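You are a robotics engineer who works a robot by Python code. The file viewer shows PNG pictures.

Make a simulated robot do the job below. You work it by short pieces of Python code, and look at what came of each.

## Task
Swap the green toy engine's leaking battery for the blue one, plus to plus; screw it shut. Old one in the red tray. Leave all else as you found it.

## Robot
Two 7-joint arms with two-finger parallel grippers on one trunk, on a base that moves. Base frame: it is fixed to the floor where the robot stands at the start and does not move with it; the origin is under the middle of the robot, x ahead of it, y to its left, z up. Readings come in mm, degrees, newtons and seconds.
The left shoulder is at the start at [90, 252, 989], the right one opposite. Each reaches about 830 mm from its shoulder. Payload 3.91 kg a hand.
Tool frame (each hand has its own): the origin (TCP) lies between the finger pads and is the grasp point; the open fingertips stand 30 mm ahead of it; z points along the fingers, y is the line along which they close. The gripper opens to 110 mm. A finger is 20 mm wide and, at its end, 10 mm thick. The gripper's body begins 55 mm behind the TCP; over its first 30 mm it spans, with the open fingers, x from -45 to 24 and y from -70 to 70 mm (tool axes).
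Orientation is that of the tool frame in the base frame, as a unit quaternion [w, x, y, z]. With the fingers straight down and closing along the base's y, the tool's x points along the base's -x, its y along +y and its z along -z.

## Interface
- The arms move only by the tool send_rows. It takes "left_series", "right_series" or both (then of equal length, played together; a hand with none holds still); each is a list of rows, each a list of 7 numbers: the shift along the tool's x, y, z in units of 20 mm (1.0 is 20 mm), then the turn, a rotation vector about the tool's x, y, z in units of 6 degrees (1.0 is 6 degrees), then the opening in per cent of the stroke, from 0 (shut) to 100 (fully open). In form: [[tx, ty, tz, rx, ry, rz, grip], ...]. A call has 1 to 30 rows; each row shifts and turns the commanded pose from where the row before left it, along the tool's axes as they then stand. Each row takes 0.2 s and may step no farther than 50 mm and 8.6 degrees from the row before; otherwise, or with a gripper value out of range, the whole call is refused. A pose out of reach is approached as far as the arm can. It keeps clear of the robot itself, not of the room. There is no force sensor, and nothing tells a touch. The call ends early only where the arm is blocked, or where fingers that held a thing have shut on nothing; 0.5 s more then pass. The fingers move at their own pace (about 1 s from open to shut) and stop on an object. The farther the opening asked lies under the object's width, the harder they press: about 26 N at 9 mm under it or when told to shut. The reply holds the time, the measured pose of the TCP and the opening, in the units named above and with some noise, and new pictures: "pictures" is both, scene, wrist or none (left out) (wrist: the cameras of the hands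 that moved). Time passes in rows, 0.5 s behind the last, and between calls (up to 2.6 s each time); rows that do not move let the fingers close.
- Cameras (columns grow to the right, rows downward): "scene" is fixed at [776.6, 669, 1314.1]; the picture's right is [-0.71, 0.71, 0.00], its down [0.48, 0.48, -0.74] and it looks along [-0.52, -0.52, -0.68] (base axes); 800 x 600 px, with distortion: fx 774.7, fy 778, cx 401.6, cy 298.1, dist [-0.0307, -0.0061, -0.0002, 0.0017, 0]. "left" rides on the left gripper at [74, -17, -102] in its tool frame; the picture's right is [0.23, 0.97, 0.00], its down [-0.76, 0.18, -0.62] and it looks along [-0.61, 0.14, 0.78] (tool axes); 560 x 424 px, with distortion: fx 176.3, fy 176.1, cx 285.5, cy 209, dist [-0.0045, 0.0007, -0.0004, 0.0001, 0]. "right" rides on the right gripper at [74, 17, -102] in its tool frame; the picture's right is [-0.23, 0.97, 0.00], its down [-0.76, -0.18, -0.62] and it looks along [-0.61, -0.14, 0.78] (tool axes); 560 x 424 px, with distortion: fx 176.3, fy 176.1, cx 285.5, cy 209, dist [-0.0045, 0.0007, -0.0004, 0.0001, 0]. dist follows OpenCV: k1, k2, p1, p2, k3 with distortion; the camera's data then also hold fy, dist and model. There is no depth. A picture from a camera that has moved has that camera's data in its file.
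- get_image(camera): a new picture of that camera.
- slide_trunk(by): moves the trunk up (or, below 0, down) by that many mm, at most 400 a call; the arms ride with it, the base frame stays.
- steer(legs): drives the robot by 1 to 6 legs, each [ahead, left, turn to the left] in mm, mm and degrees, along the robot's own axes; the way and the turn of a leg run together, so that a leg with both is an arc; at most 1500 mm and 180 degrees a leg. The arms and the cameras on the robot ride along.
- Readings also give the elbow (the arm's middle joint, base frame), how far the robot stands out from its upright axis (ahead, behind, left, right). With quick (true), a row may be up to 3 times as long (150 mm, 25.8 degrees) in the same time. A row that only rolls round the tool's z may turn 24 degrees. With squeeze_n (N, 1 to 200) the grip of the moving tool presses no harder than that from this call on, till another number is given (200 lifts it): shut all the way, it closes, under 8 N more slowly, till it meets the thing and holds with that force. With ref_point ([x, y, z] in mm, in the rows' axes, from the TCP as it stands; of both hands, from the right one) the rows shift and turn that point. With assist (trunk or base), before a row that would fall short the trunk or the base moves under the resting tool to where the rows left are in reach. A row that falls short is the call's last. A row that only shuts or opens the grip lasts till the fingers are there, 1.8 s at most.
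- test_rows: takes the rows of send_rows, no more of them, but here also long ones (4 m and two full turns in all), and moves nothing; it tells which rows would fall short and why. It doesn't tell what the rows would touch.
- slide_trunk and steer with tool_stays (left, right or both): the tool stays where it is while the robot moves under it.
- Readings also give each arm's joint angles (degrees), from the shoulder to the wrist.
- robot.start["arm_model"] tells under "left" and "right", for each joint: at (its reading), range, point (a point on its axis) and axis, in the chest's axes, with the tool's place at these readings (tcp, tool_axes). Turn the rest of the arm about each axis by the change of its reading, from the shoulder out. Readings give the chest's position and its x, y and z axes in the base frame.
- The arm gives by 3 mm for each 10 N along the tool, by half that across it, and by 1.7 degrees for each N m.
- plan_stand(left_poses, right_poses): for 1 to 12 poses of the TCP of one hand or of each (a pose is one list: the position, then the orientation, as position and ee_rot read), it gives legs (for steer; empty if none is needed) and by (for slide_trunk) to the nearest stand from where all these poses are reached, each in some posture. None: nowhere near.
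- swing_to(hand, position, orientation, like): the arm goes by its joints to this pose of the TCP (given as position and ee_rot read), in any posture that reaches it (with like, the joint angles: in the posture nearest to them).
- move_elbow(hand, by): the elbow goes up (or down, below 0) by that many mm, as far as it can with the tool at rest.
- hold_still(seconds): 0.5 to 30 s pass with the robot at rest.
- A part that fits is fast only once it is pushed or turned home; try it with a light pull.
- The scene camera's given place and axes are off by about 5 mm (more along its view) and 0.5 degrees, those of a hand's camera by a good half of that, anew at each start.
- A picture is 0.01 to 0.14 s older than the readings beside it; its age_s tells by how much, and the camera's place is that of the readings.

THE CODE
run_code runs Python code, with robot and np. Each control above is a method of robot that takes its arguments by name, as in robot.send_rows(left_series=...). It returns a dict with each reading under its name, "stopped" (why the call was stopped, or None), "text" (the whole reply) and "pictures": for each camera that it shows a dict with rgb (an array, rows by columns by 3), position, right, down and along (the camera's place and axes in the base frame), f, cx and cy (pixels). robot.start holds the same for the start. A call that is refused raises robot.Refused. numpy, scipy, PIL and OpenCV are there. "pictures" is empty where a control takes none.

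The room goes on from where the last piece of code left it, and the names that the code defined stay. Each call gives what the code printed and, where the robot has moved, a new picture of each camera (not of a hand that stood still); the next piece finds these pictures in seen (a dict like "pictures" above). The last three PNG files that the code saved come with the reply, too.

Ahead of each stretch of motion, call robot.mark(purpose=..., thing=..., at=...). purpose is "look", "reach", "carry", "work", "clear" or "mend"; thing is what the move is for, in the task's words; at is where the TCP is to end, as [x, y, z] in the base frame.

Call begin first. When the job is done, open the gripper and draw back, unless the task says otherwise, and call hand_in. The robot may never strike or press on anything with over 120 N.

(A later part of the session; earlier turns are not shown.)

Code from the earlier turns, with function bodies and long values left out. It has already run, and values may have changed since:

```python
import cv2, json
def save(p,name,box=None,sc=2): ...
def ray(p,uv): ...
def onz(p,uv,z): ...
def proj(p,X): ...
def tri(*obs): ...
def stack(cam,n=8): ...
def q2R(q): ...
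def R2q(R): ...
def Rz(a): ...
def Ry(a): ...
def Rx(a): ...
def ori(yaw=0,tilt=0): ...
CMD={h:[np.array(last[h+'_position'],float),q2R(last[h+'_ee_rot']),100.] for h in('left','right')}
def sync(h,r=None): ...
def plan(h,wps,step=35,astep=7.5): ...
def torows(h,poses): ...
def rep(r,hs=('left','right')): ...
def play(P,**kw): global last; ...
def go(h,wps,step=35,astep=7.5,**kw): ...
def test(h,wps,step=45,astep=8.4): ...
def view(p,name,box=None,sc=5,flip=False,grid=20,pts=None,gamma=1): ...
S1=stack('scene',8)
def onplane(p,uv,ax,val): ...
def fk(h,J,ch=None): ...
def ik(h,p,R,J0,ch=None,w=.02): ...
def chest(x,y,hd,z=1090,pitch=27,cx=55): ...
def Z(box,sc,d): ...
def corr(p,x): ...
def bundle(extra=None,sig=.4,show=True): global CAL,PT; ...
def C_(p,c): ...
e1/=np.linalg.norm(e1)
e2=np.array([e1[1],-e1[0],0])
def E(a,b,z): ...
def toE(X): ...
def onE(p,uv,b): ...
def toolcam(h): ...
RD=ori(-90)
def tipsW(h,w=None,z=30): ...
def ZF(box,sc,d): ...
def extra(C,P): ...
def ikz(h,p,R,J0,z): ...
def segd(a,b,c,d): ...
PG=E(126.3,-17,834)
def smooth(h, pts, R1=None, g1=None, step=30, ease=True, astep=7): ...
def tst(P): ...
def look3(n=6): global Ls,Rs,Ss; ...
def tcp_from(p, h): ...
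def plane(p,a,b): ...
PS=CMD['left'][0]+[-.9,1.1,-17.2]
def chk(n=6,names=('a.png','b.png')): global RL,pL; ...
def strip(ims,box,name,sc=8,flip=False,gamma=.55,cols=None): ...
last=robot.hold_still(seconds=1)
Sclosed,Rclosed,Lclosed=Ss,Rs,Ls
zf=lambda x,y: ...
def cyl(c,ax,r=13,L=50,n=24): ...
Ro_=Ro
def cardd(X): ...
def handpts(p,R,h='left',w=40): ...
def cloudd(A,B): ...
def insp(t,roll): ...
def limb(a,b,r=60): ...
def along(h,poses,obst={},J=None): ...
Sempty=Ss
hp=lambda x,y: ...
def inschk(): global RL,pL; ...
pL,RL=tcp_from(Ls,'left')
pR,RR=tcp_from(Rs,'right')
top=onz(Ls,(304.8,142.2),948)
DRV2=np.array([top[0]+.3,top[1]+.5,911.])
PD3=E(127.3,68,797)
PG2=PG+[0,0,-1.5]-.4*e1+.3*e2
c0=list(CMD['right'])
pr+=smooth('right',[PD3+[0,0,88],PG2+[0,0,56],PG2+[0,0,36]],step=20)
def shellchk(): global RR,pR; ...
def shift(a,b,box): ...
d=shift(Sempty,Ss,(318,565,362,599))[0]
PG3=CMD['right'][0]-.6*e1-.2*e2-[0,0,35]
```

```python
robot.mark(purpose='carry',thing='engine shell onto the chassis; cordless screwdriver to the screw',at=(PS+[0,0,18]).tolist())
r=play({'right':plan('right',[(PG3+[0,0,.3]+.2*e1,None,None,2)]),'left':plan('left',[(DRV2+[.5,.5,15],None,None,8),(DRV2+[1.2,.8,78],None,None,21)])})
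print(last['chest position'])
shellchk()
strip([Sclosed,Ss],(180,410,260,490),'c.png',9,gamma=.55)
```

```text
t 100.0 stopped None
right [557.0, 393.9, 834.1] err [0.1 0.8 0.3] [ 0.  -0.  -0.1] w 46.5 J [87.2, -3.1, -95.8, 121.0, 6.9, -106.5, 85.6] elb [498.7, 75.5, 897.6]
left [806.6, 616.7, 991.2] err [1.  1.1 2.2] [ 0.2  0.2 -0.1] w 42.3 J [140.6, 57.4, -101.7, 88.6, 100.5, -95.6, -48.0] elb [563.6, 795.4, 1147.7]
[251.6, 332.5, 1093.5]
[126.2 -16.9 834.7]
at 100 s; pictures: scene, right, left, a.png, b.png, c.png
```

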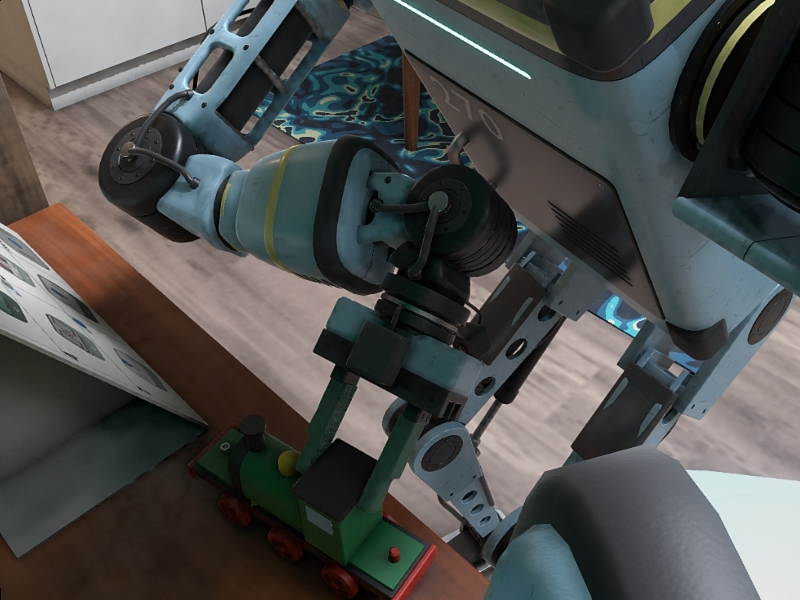

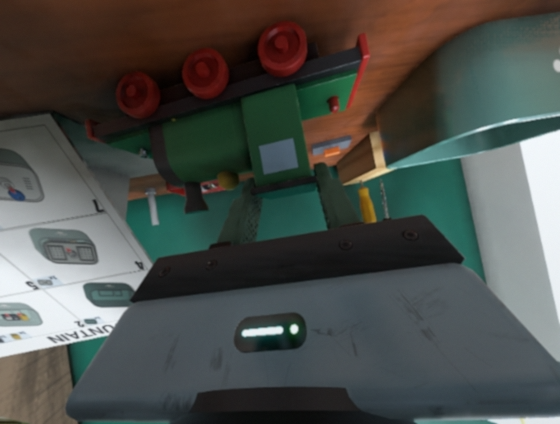

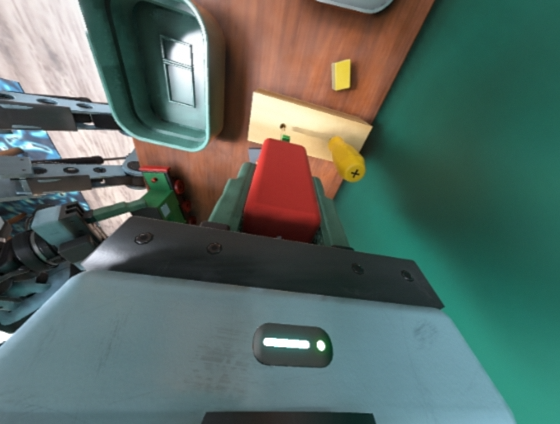

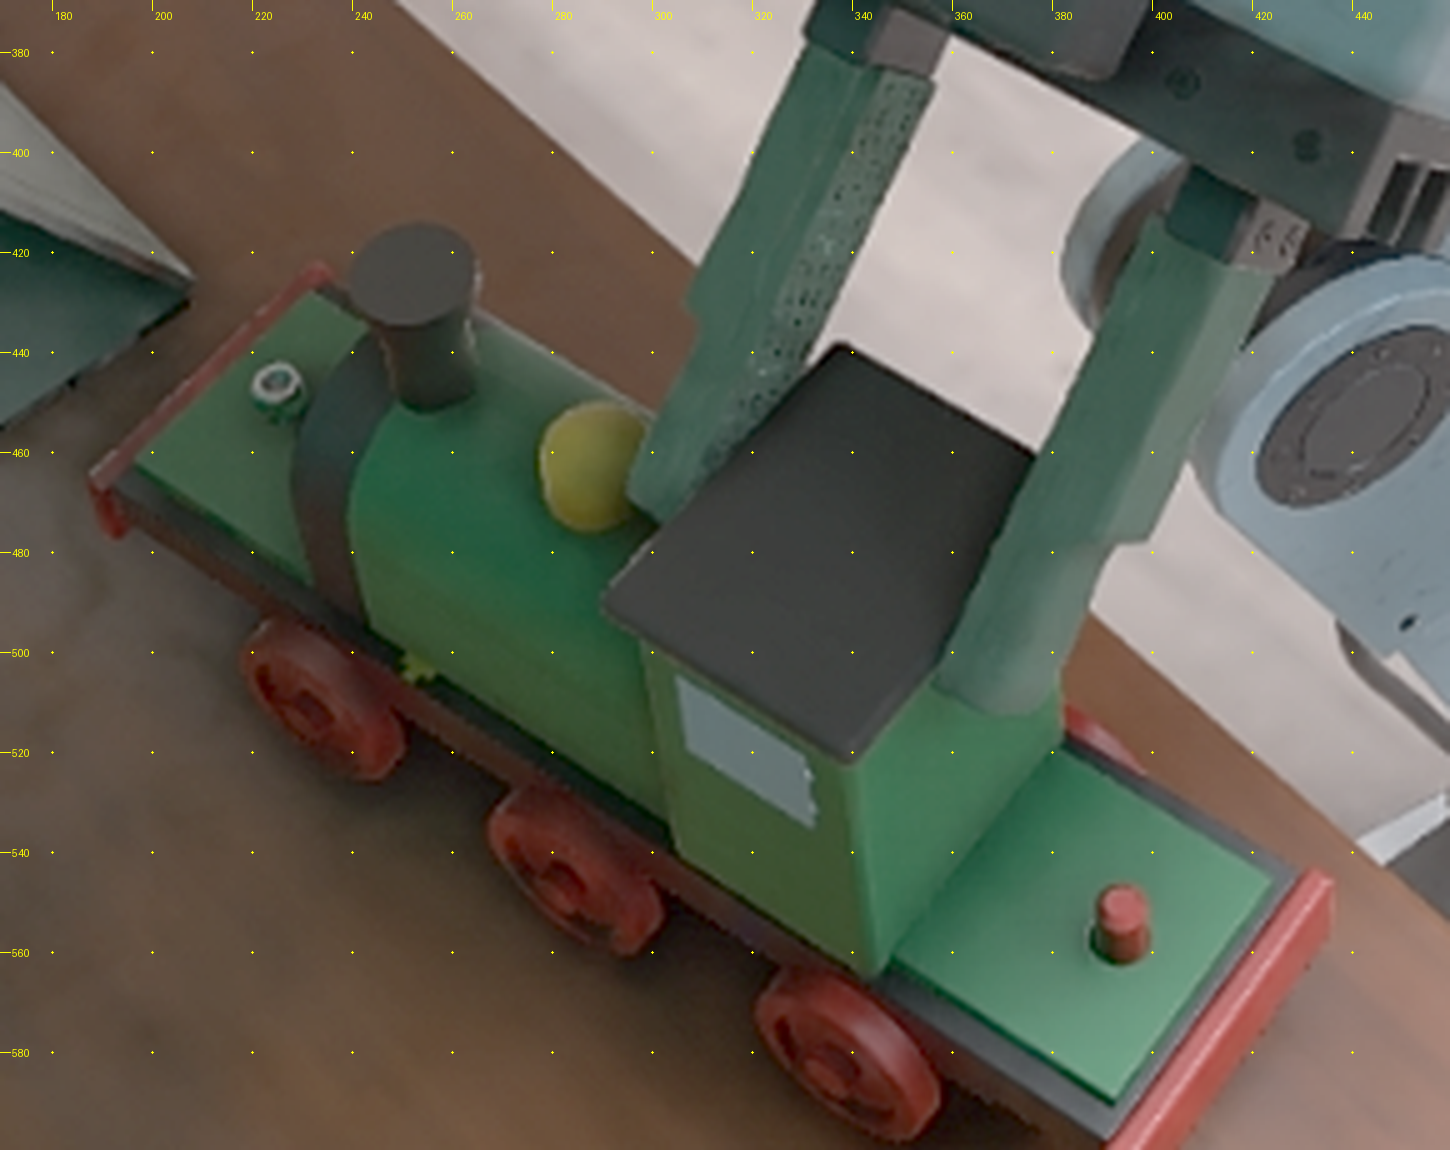

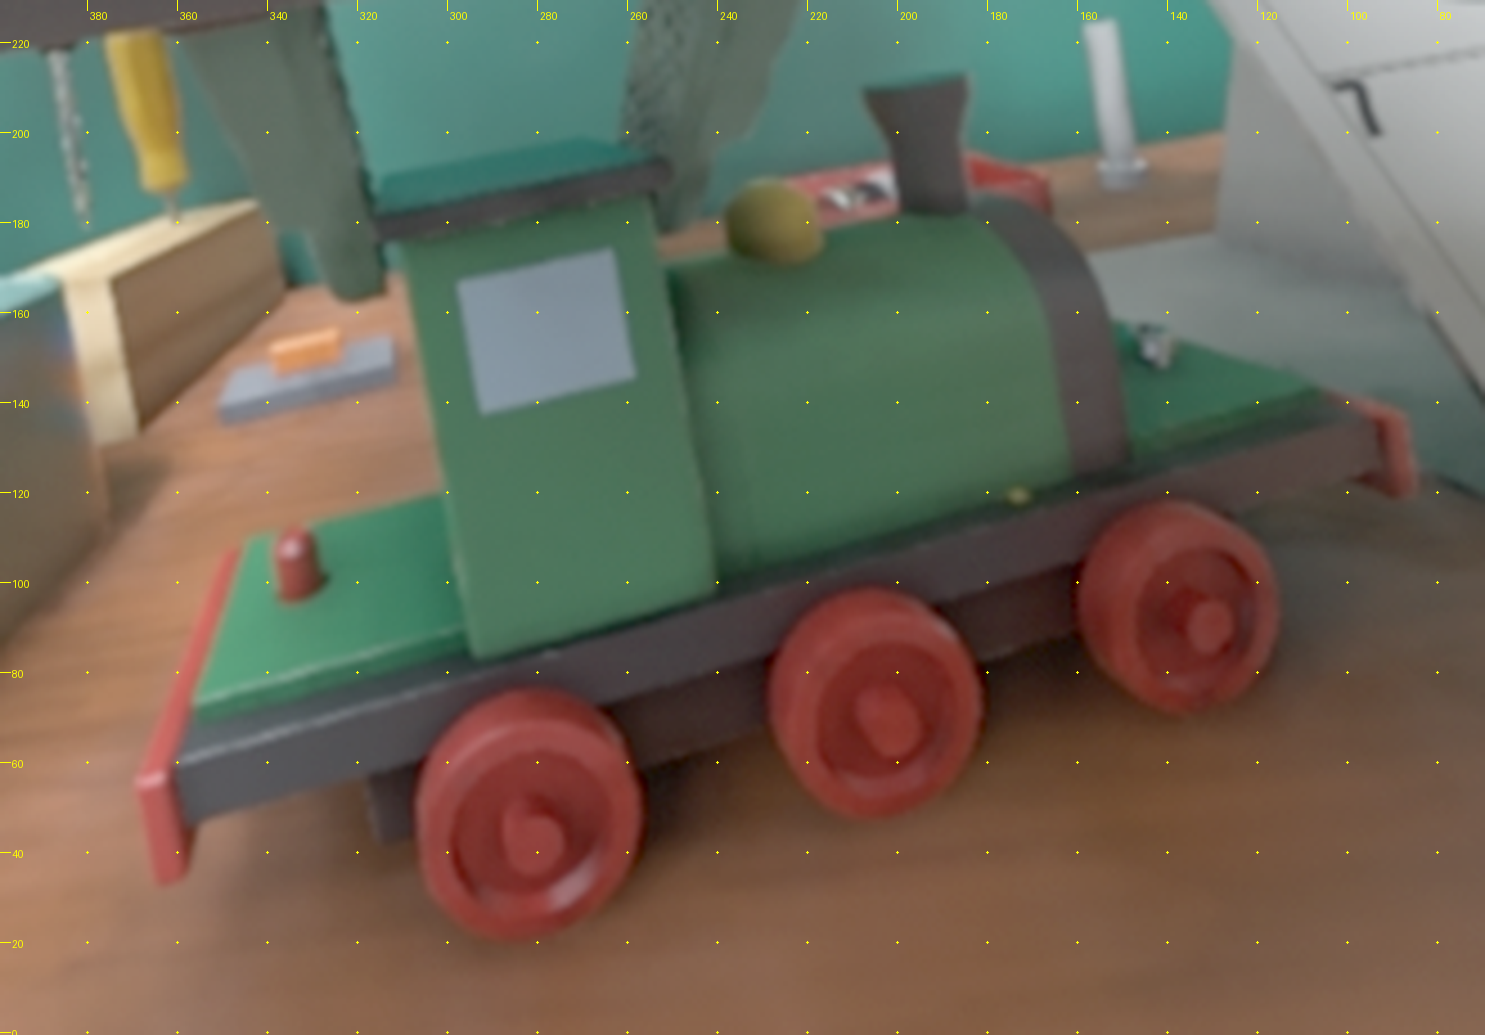

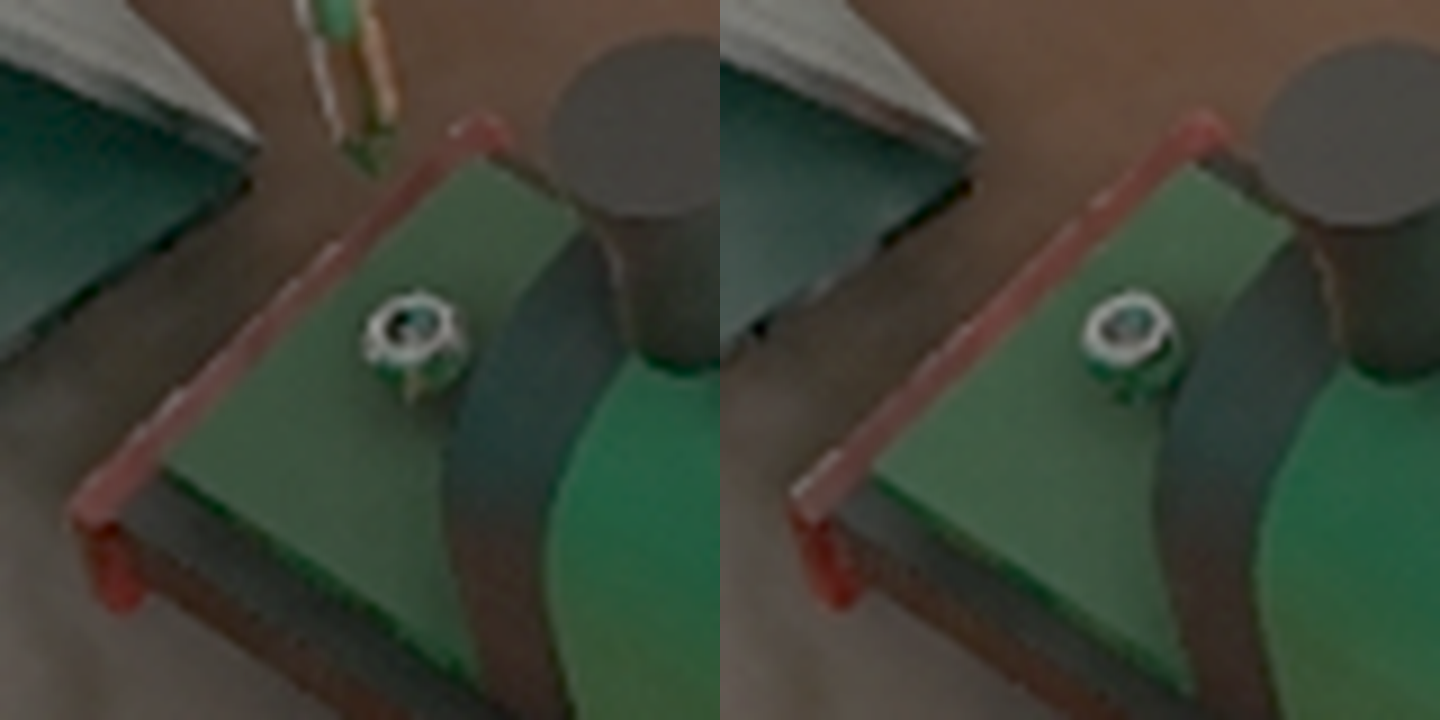

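```python
Lout2=Ls;Sset=Ss;Rset=Rs;pOUT=CMD['left'][0].copy()
pl=smooth('left',[[790,570,1008],E(0,110,1000),E(0,0,965)+[-1.5,0,0]],step=36)
tst({'left':pl})
r=play({'left':pl});rep(last)
chk(6)
```

```text
every row is in reach
t 103.8 stopped None
left [596.2, 272.6, 965.1] err [ 1.  -0.3  0.1] [ 0.2  0.2 -0.1] w 42.3 J [139.7, 16.1, -97.0, 109.7, 106.7, -82.6, 12.7] elb [636.5, 579.2, 1187.2]
t 103.8 stopped None
left [596.2, 272.6, 965.1] err [ 1.  -0.3  0.1] [ 0.2  0.2 -0.1] w 42.3 J [139.7, 16.1, -97.0, 109.7, 106.7, -82.6, 12.7] elb [636.5, 579.2, 1187.2]
right [556.9, 393.8, 834.1] err [0.  0.7 0.3] [-0. -0. -0.] w 46.5 J [87.3, -3.1, -95.8, 121.0, 6.9, -106.5, 85.5] elb [498.7, 75.5, 897.6]
L [595.37 273.1  963.16] err [ 0.21  0.18 -1.84] [-0.01  0.15  0.03] R err [-0.24  0.54  0.98] [-0.03 -0.08 -0.15]
at 104 s; pictures: scene, left, a.png, b.png
```

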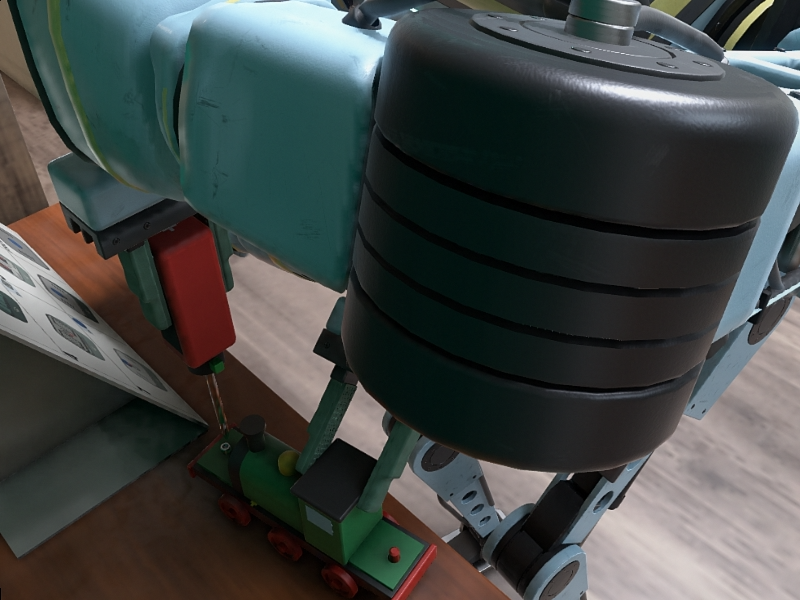

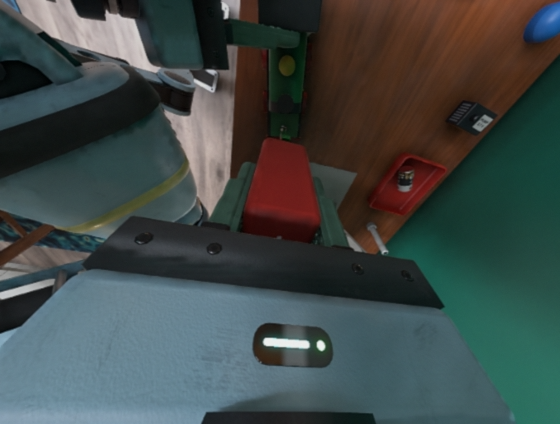

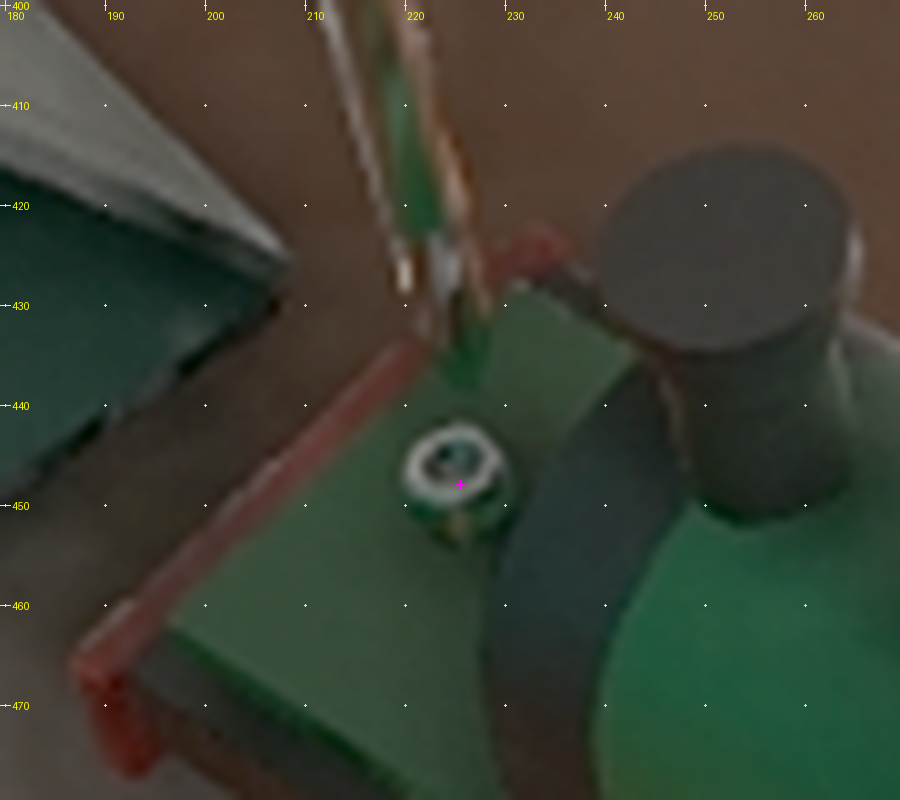

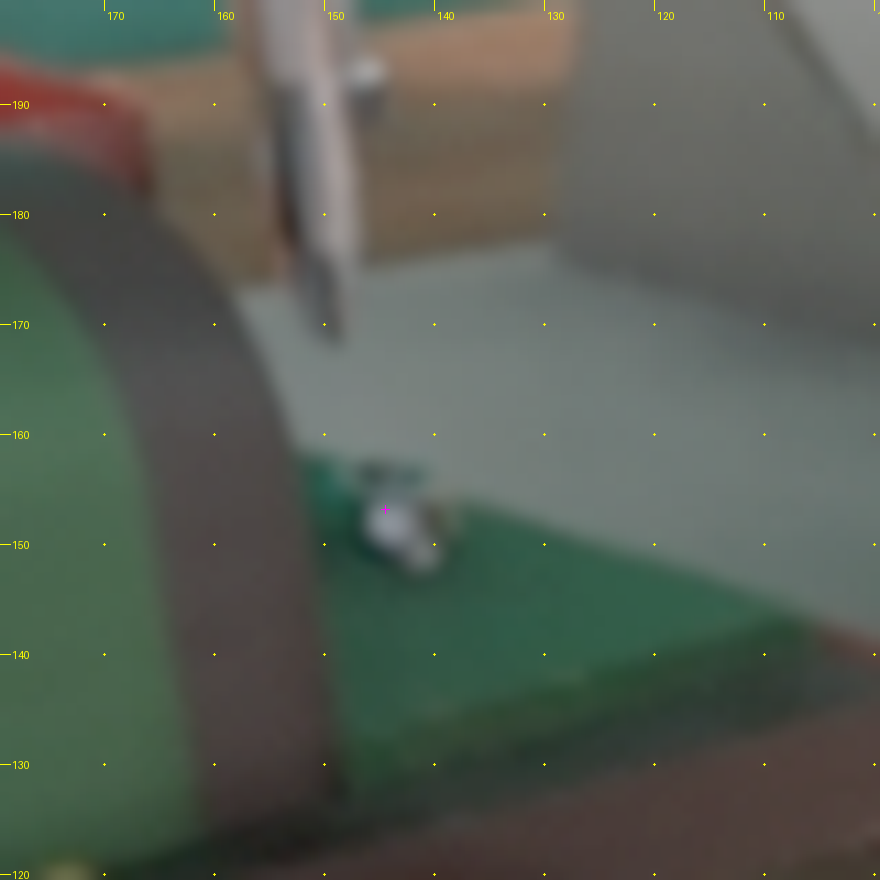

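```python
t_,e_=tri((Ss,(226.2,438.5)),(Rs,(149.0,167.6)));s_,e2_=tri((Ss,(224.8,445.8)),(Rs,(144.7,156)))
print(t_,e_,s_,e2_,s_-t_);TIP2=RL.T@(t_-pL);print(TIP2)
PS2=CMD['left'][0]+(s_-t_)
robot.mark(purpose='work',thing='engine screw: drive it shut',at=(PS2-[0,0,6]).tolist())
r=go('left',[(PS2+[0,0,6],None,None,3.5),(PS2+[0,0,.5],None,None,3)])
chk(6)
```

```text
[595.4 275.9 779.2] [0.0, 0.0] [596.7 272.6 767.1] [0.1, 0.1] [  1.3  -3.3 -12.1]
[  2.823   0.501 183.963]
t 105.1 stopped None
left [596.2, 269.4, 953.1] err [-0.3 -0.2 -0.3] [ 0.2  0.1 -0.1] w 42.3 J [139.3, 15.2, -98.5, 109.2, 106.0, -81.2, 12.8] elb [636.7, 571.2, 1184.1]
L [596.11 270.35 952.04] err [-0.36  0.73 -1.36] [0.29 0.31 0.13] R err [-0.15  0.53  1.01] [-0.04 -0.05 -0.15]
at 105 s; pictures: scene, left, a.png, b.png
```

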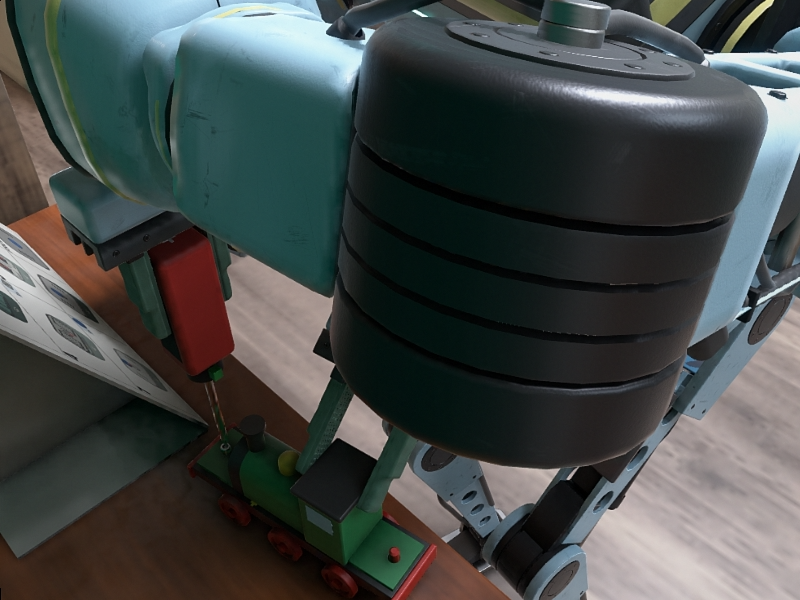

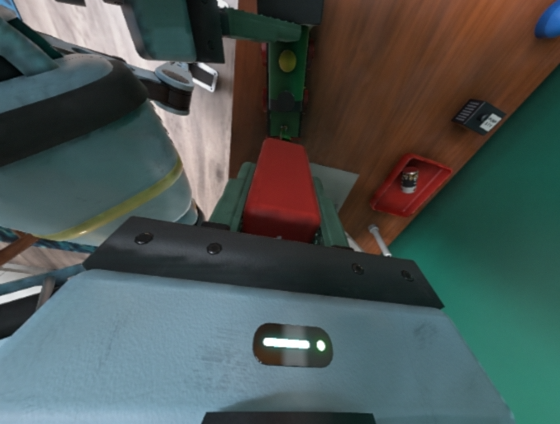

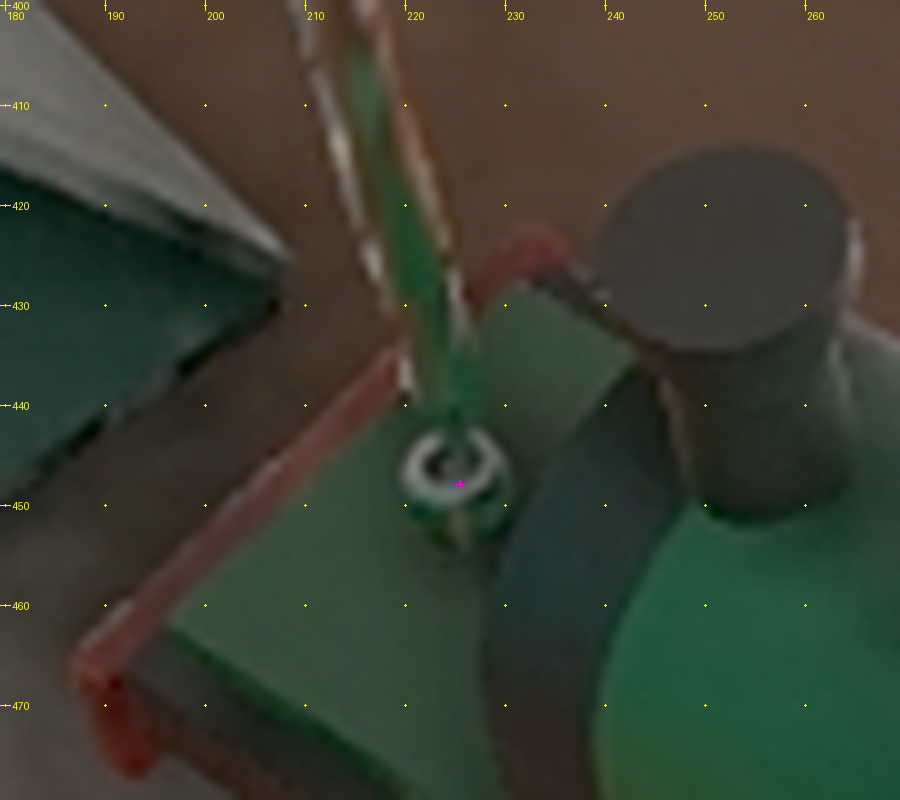

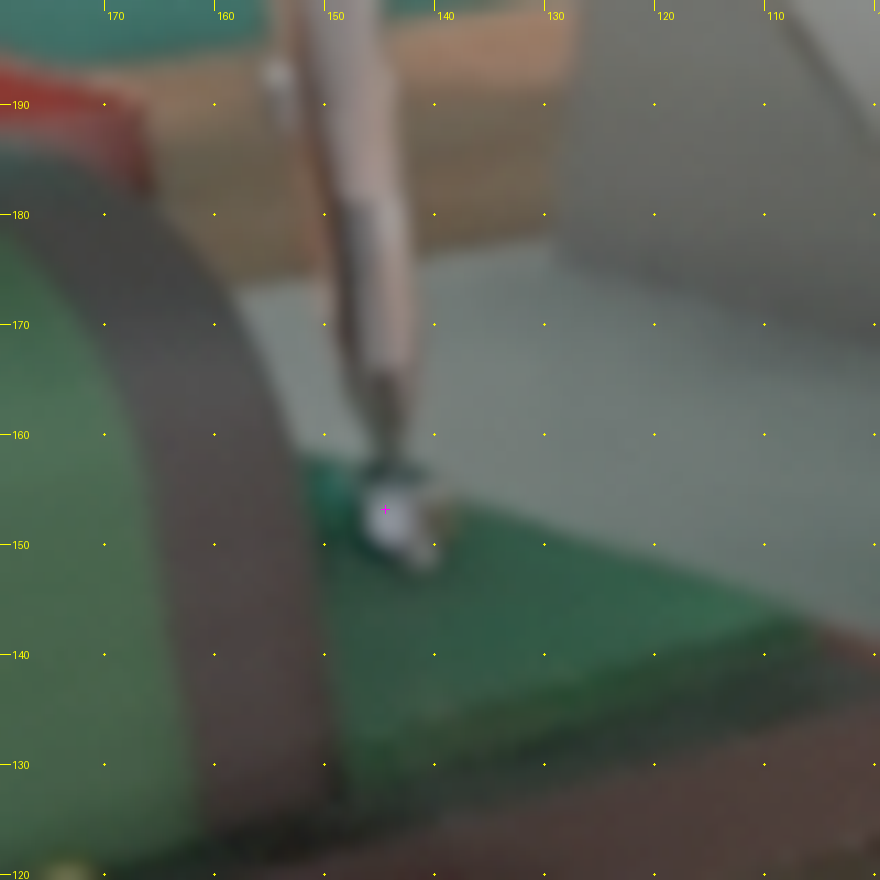

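```python
import inspect
print(CMD['left'][0],CMD['left'][2],PS2)
print(CMD['right'][0],CMD['right'][2])
rep(last)
print(last['text'][:1500])
```

```text
[596.465 269.62  953.4  ] 0.0 [596.465 269.62  952.9  ]
[556.863 393.136 833.8  ] 0.0
t 105.1 stopped None
left [596.2, 269.4, 953.1] err [-0.3 -0.2 -0.3] [ 0.2  0.1 -0.1] w 42.3 J [139.3, 15.2, -98.5, 109.2, 106.0, -81.2, 12.8] elb [636.7, 571.2, 1184.1]
right [557.0, 393.8, 834.1] err [0.1 0.7 0.3] [-0. -0. -0.] w 46.5 J [87.3, -3.1, -95.8, 121.0, 6.9, -106.5, 85.5] elb [498.7, 75.5, 897.6]
t: 105.1
left_position: [596.2, 269.4, 953.1]
left_ee_rot: [-0.002, 0.708, 0.707, 0.001]
left_gripper_width: 42.3
left_joint angles: [139.3, 15.2, -98.5, 109.2, 106.0, -81.2, 12.8]
left_elbow: [636.7, 571.2, 1184.1]
right_position: [557.0, 393.8, 834.1]
right_ee_rot: [0.421, -0.084, 0.902, 0.039]
right_gripper_width: 46.5
right_joint angles: [87.3, -3.1, -95.8, 121.0, 6.9, -106.5, 85.5]
right_elbow: [498.7, 75.5, 897.6]
left joints allow a turn about the tool's z of: [180.0, -180.0]
trunk travel left (down, up): [-348.0, 167.0]
robot x, y, heading: [197.6, 343.7, -11.3]
stands out: [472.0, 307.0, 368.0, 310.0]
chest position: [251.7, 332.4, 1093.4]
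chest axes: [[0.8414, -0.1689, -0.5134], [0.1968, 0.9804, 0.0], [0.5034, -0.101, 0.8581]]
at 105 s; pictures: none, as the robot has not moved
```

```python
robot.mark(purpose='work',thing='engine screw: drive it shut',at=list(map(float,PS2-[0,0,9])))
go('left',[(PS2-[0,0,7.5],RD,0,2)])
z=[]
for i in range(3):
    r=robot.hold_still(seconds=0.7); z.append(r['left_position']); print(r['t'],r['left_position'],r['left_ee_rot'],r['right_position'])
last=r
chk(4)
```

```text
t 106.1 stopped None
left [595.7, 269.3, 948.7] err [-0.8 -0.3  3.3] [ 0.2 -0.3 -0. ] w 42.3 J [139.0, 15.0, -98.9, 109.6, 105.0, -80.8, 13.3] elb [636.4, 569.8, 1179.7]
106.8 [595.7, 269.3, 948.5] [0.001, 0.707, 0.707, 0.003] [556.9, 393.8, 834.1]
107.6 [596.2, 269.2, 948.3] [-0.001, 0.707, 0.707, 0.002] [556.8, 393.9, 834.1]
108.3 [598.1, 269.0, 947.6] [-0.001, 0.707, 0.707, 0.002] [556.9, 393.9, 834.1]
L [596.76 269.36 947.88] err [ 0.3  -0.26  2.48] [ 0.2  -0.13  0.02] R err [-0.24  0.63  1.  ] [-0.02 -0.09 -0.15]
at 109 s; pictures: scene, left, a.png, b.png
```

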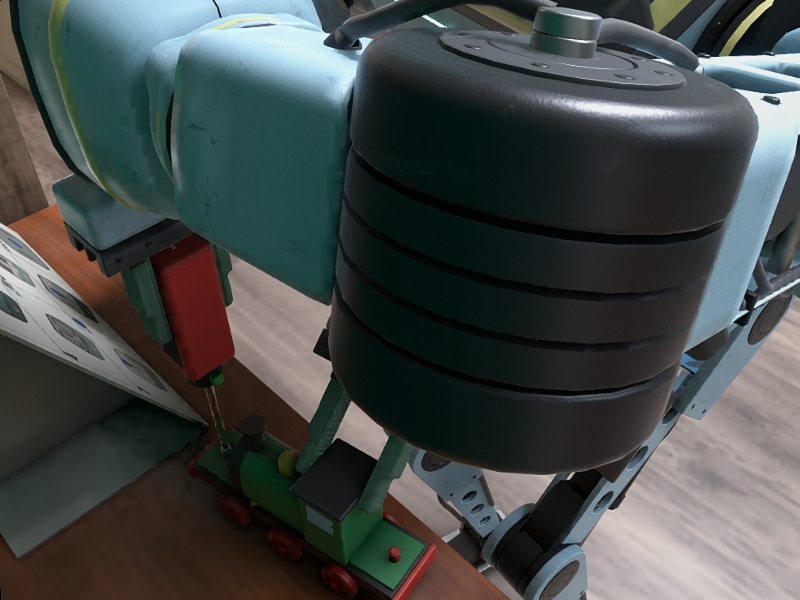

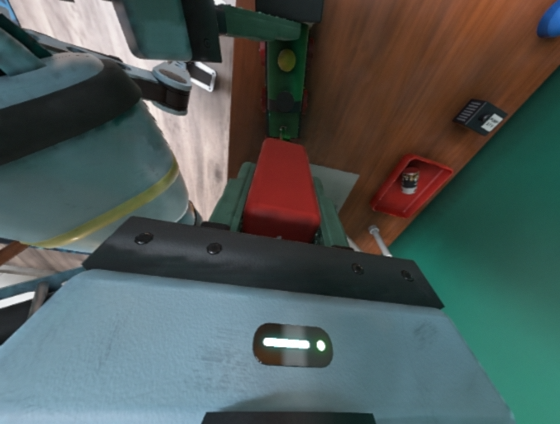

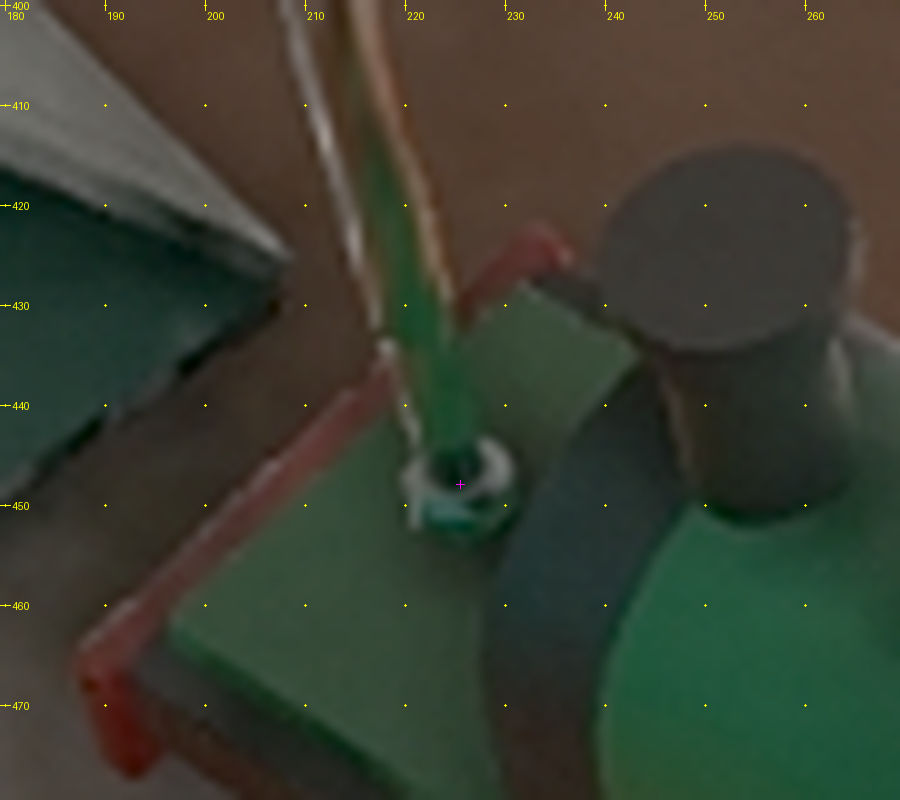

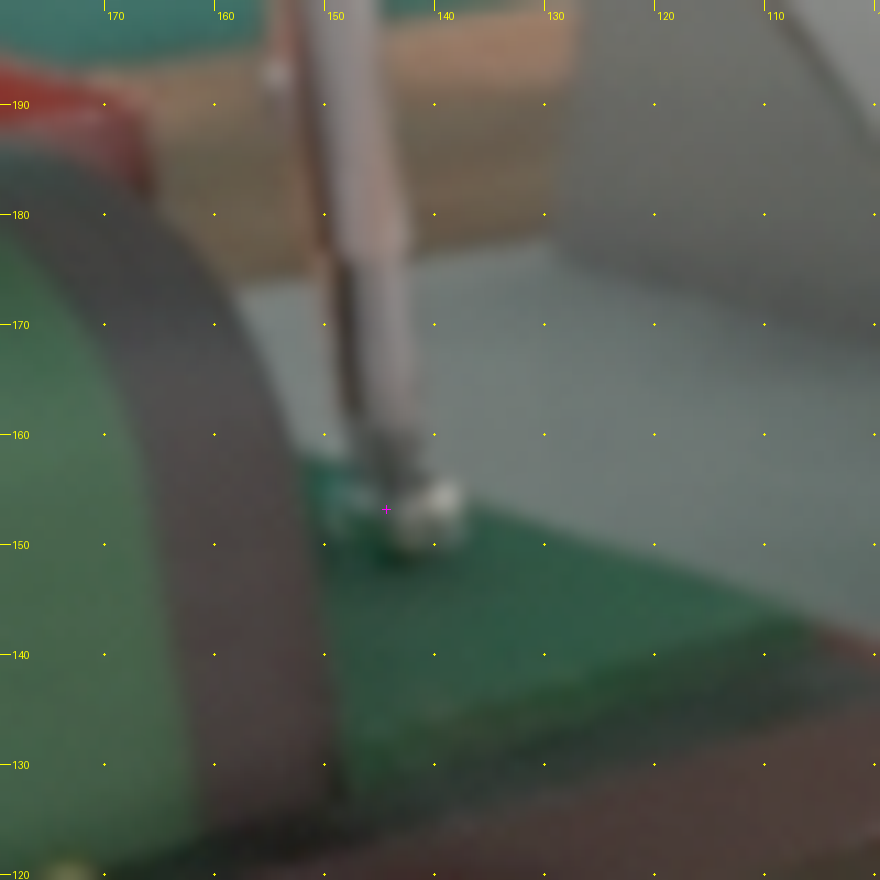

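```python
go('left',[(PS2-[0,0,11],RD,0,0.7)])
for i in range(5):
    r=robot.hold_still(seconds=0.7); print(r['t'],r['left_position'],r['left_ee_rot'],r['right_position'],r['right_ee_rot'])
last=r
chk(4)
```

```text
t 113.2 stopped None
left [596.8, 270.4, 946.6] err [0.3 0.8 4.7] [ 0.2 -0.2 -0. ] w 42.3 J [138.7, 15.2, -99.0, 109.6, 104.9, -80.6, 13.2] elb [639.2, 574.2, 1180.0]
113.9 [596.8, 270.4, 946.1] [0.0, 0.707, 0.707, 0.002] [556.8, 393.9, 834.1] [0.422, -0.084, 0.902, 0.039]
114.7 [598.2, 270.3, 946.5] [0.0, 0.707, 0.707, 0.002] [556.8, 393.9, 834.1] [0.422, -0.084, 0.902, 0.039]
115.5 [598.3, 270.3, 946.2] [0.0, 0.707, 0.707, 0.002] [557.0, 393.9, 834.1] [0.421, -0.084, 0.902, 0.039]
116.2 [598.2, 270.3, 946.0] [0.0, 0.706, 0.708, 0.002] [557.0, 393.9, 834.1] [0.421, -0.084, 0.902, 0.04]
117.0 [598.2, 270.2, 946.0] [0.001, 0.705, 0.709, 0.001] [557.1, 393.8, 834.2] [0.421, -0.082, 0.902, 0.04]
L [596.41 269.31 944.42] err [-0.06 -0.31  2.52] [ 0.16 -0.05  0.6 ] R err [0.45 0.42 1.16] [ 0.3   0.03 -0.21]
at 118 s; pictures: scene, a.png, b.png
```

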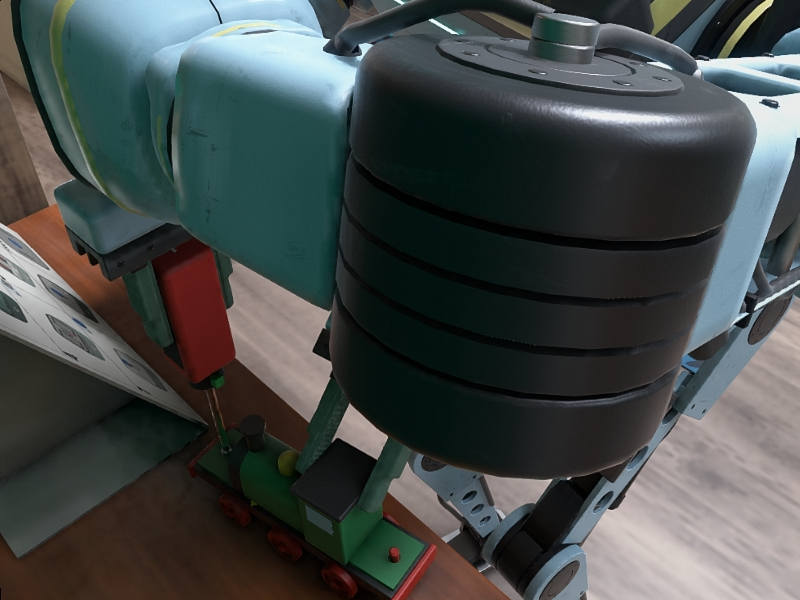

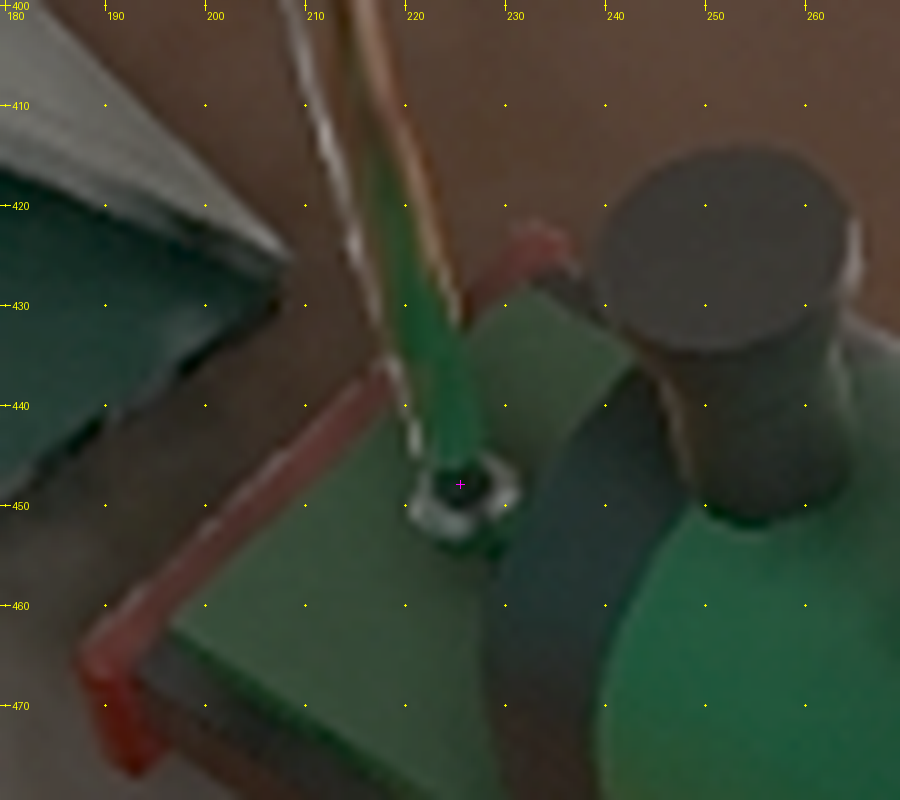

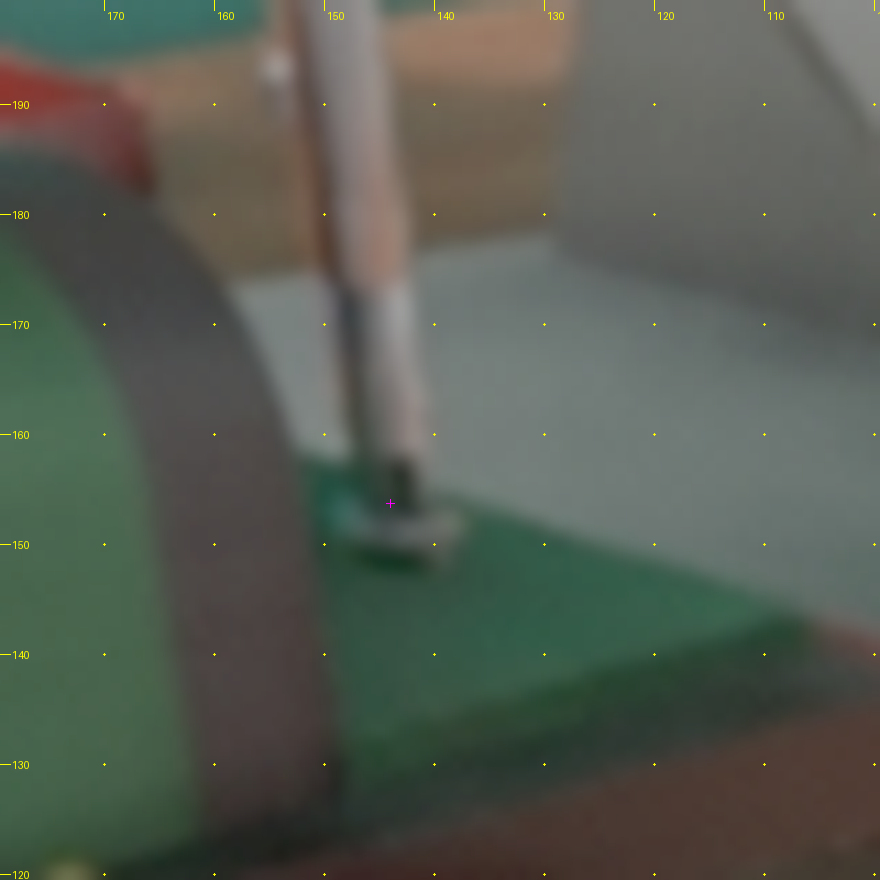

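```python
for i in range(2):
    r=robot.hold_still(seconds=0.5); print(r['t'],r['left_position'],r['left_ee_rot'],r['right_position'],r['right_ee_rot'])
last=r
chk(4)
```

```text
119.5 [596.3, 269.8, 945.9] [-0.001, 0.702, 0.712, -0.001] [557.1, 393.7, 834.4] [0.42, -0.082, 0.903, 0.04]
120.0 [596.3, 269.8, 945.9] [0.0, 0.702, 0.713, 0.0] [557.1, 393.7, 834.4] [0.42, -0.082, 0.903, 0.041]
L [596.63 269.85 945.6 ] err [0.17 0.23 3.7 ] [0.14 0.05 0.96] R err [0.45 0.4  1.19] [ 0.32  0.02 -0.23]
at 120 s; pictures: scene, a.png, b.png
```

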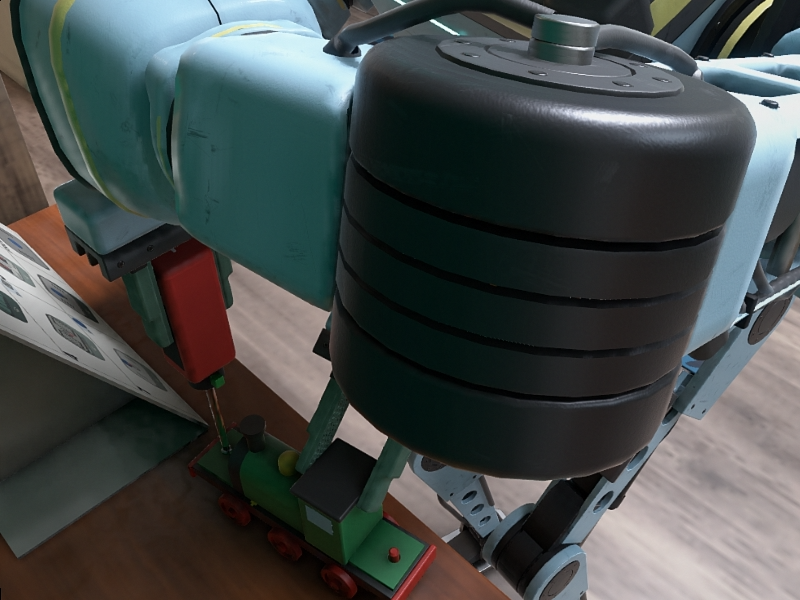

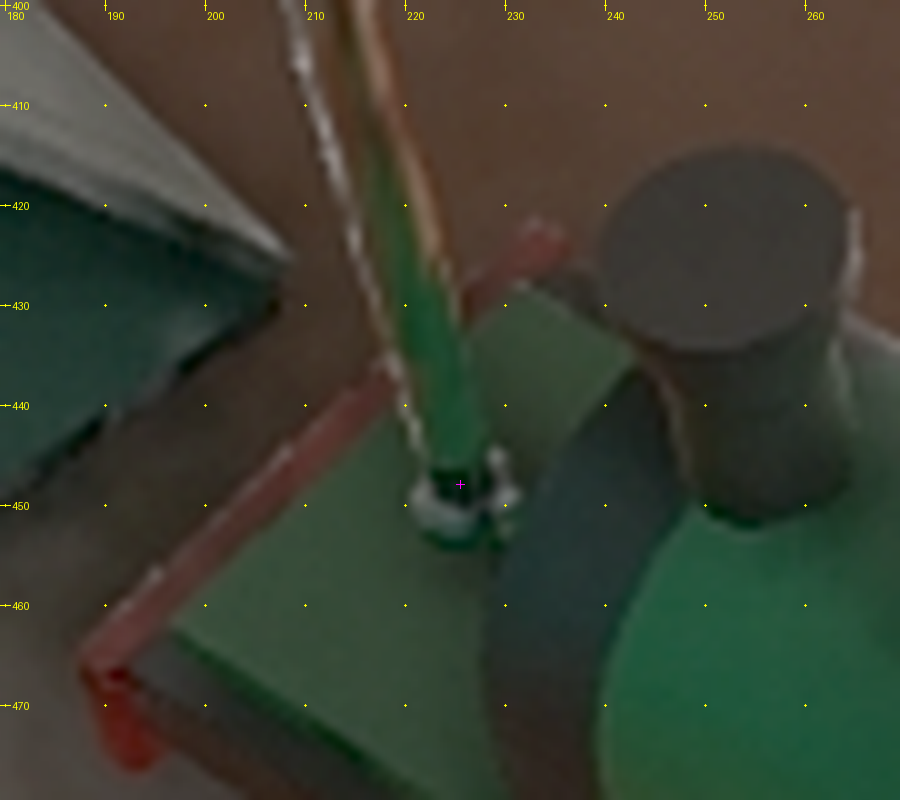

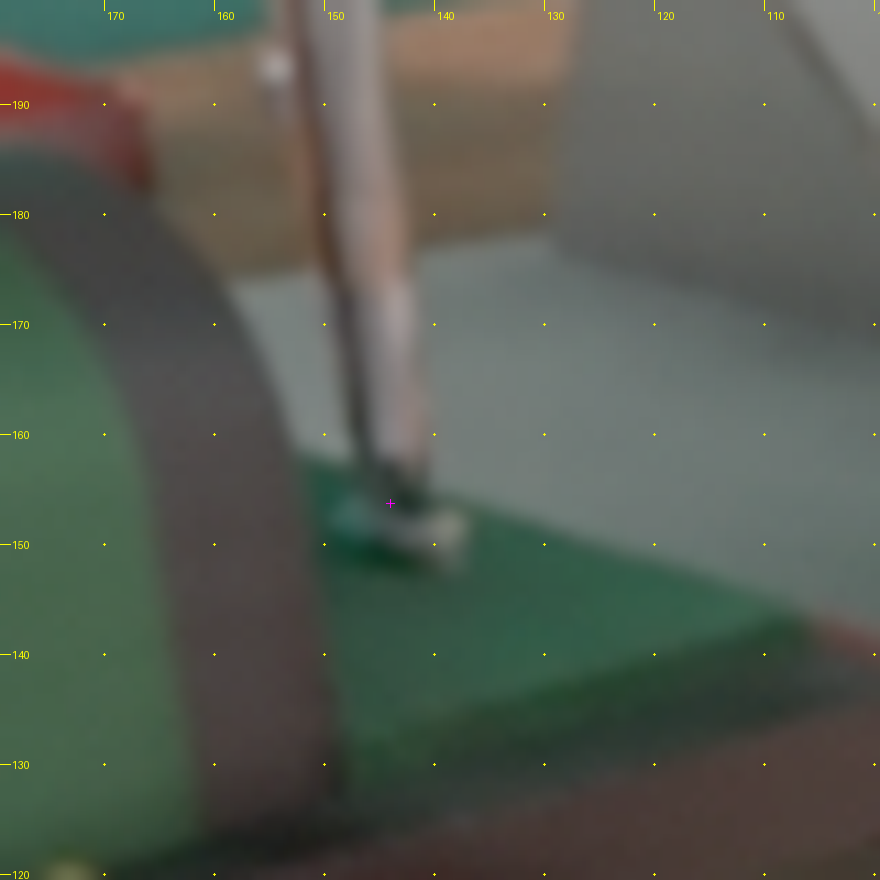

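```python
robot.mark(purpose='clear',thing='engine screw: lift the bit out',at=list(map(float,PS2+[0,0,30])))
go('left',[(PS2+[0,0,3],RD,0,5),(PS2+[0,0,30],RD,0,14)])
chk(6)
Stight=Ss; Rtight=Rs
strip([S1,Sset,Stight],(200,425,255,475),'c.png',9,False,.6)
```

```text
t 122.0 stopped None
left [594.9, 268.6, 984.5] err [-1.6 -1.   1.6] [ 0.1  0.2 -0. ] w 42.3 J [141.1, 15.5, -95.3, 108.1, 108.9, -84.4, 12.0] elb [634.5, 573.4, 1197.9]
L [596.49 269.85 984.83] err [0.02 0.23 1.93] [ 0.15  0.26 -0.04] R err [-0.2   0.51  0.32] [-0.09 -0.24 -0.33]
at 122 s; pictures: scene, left, a.png, b.png, c.png
```

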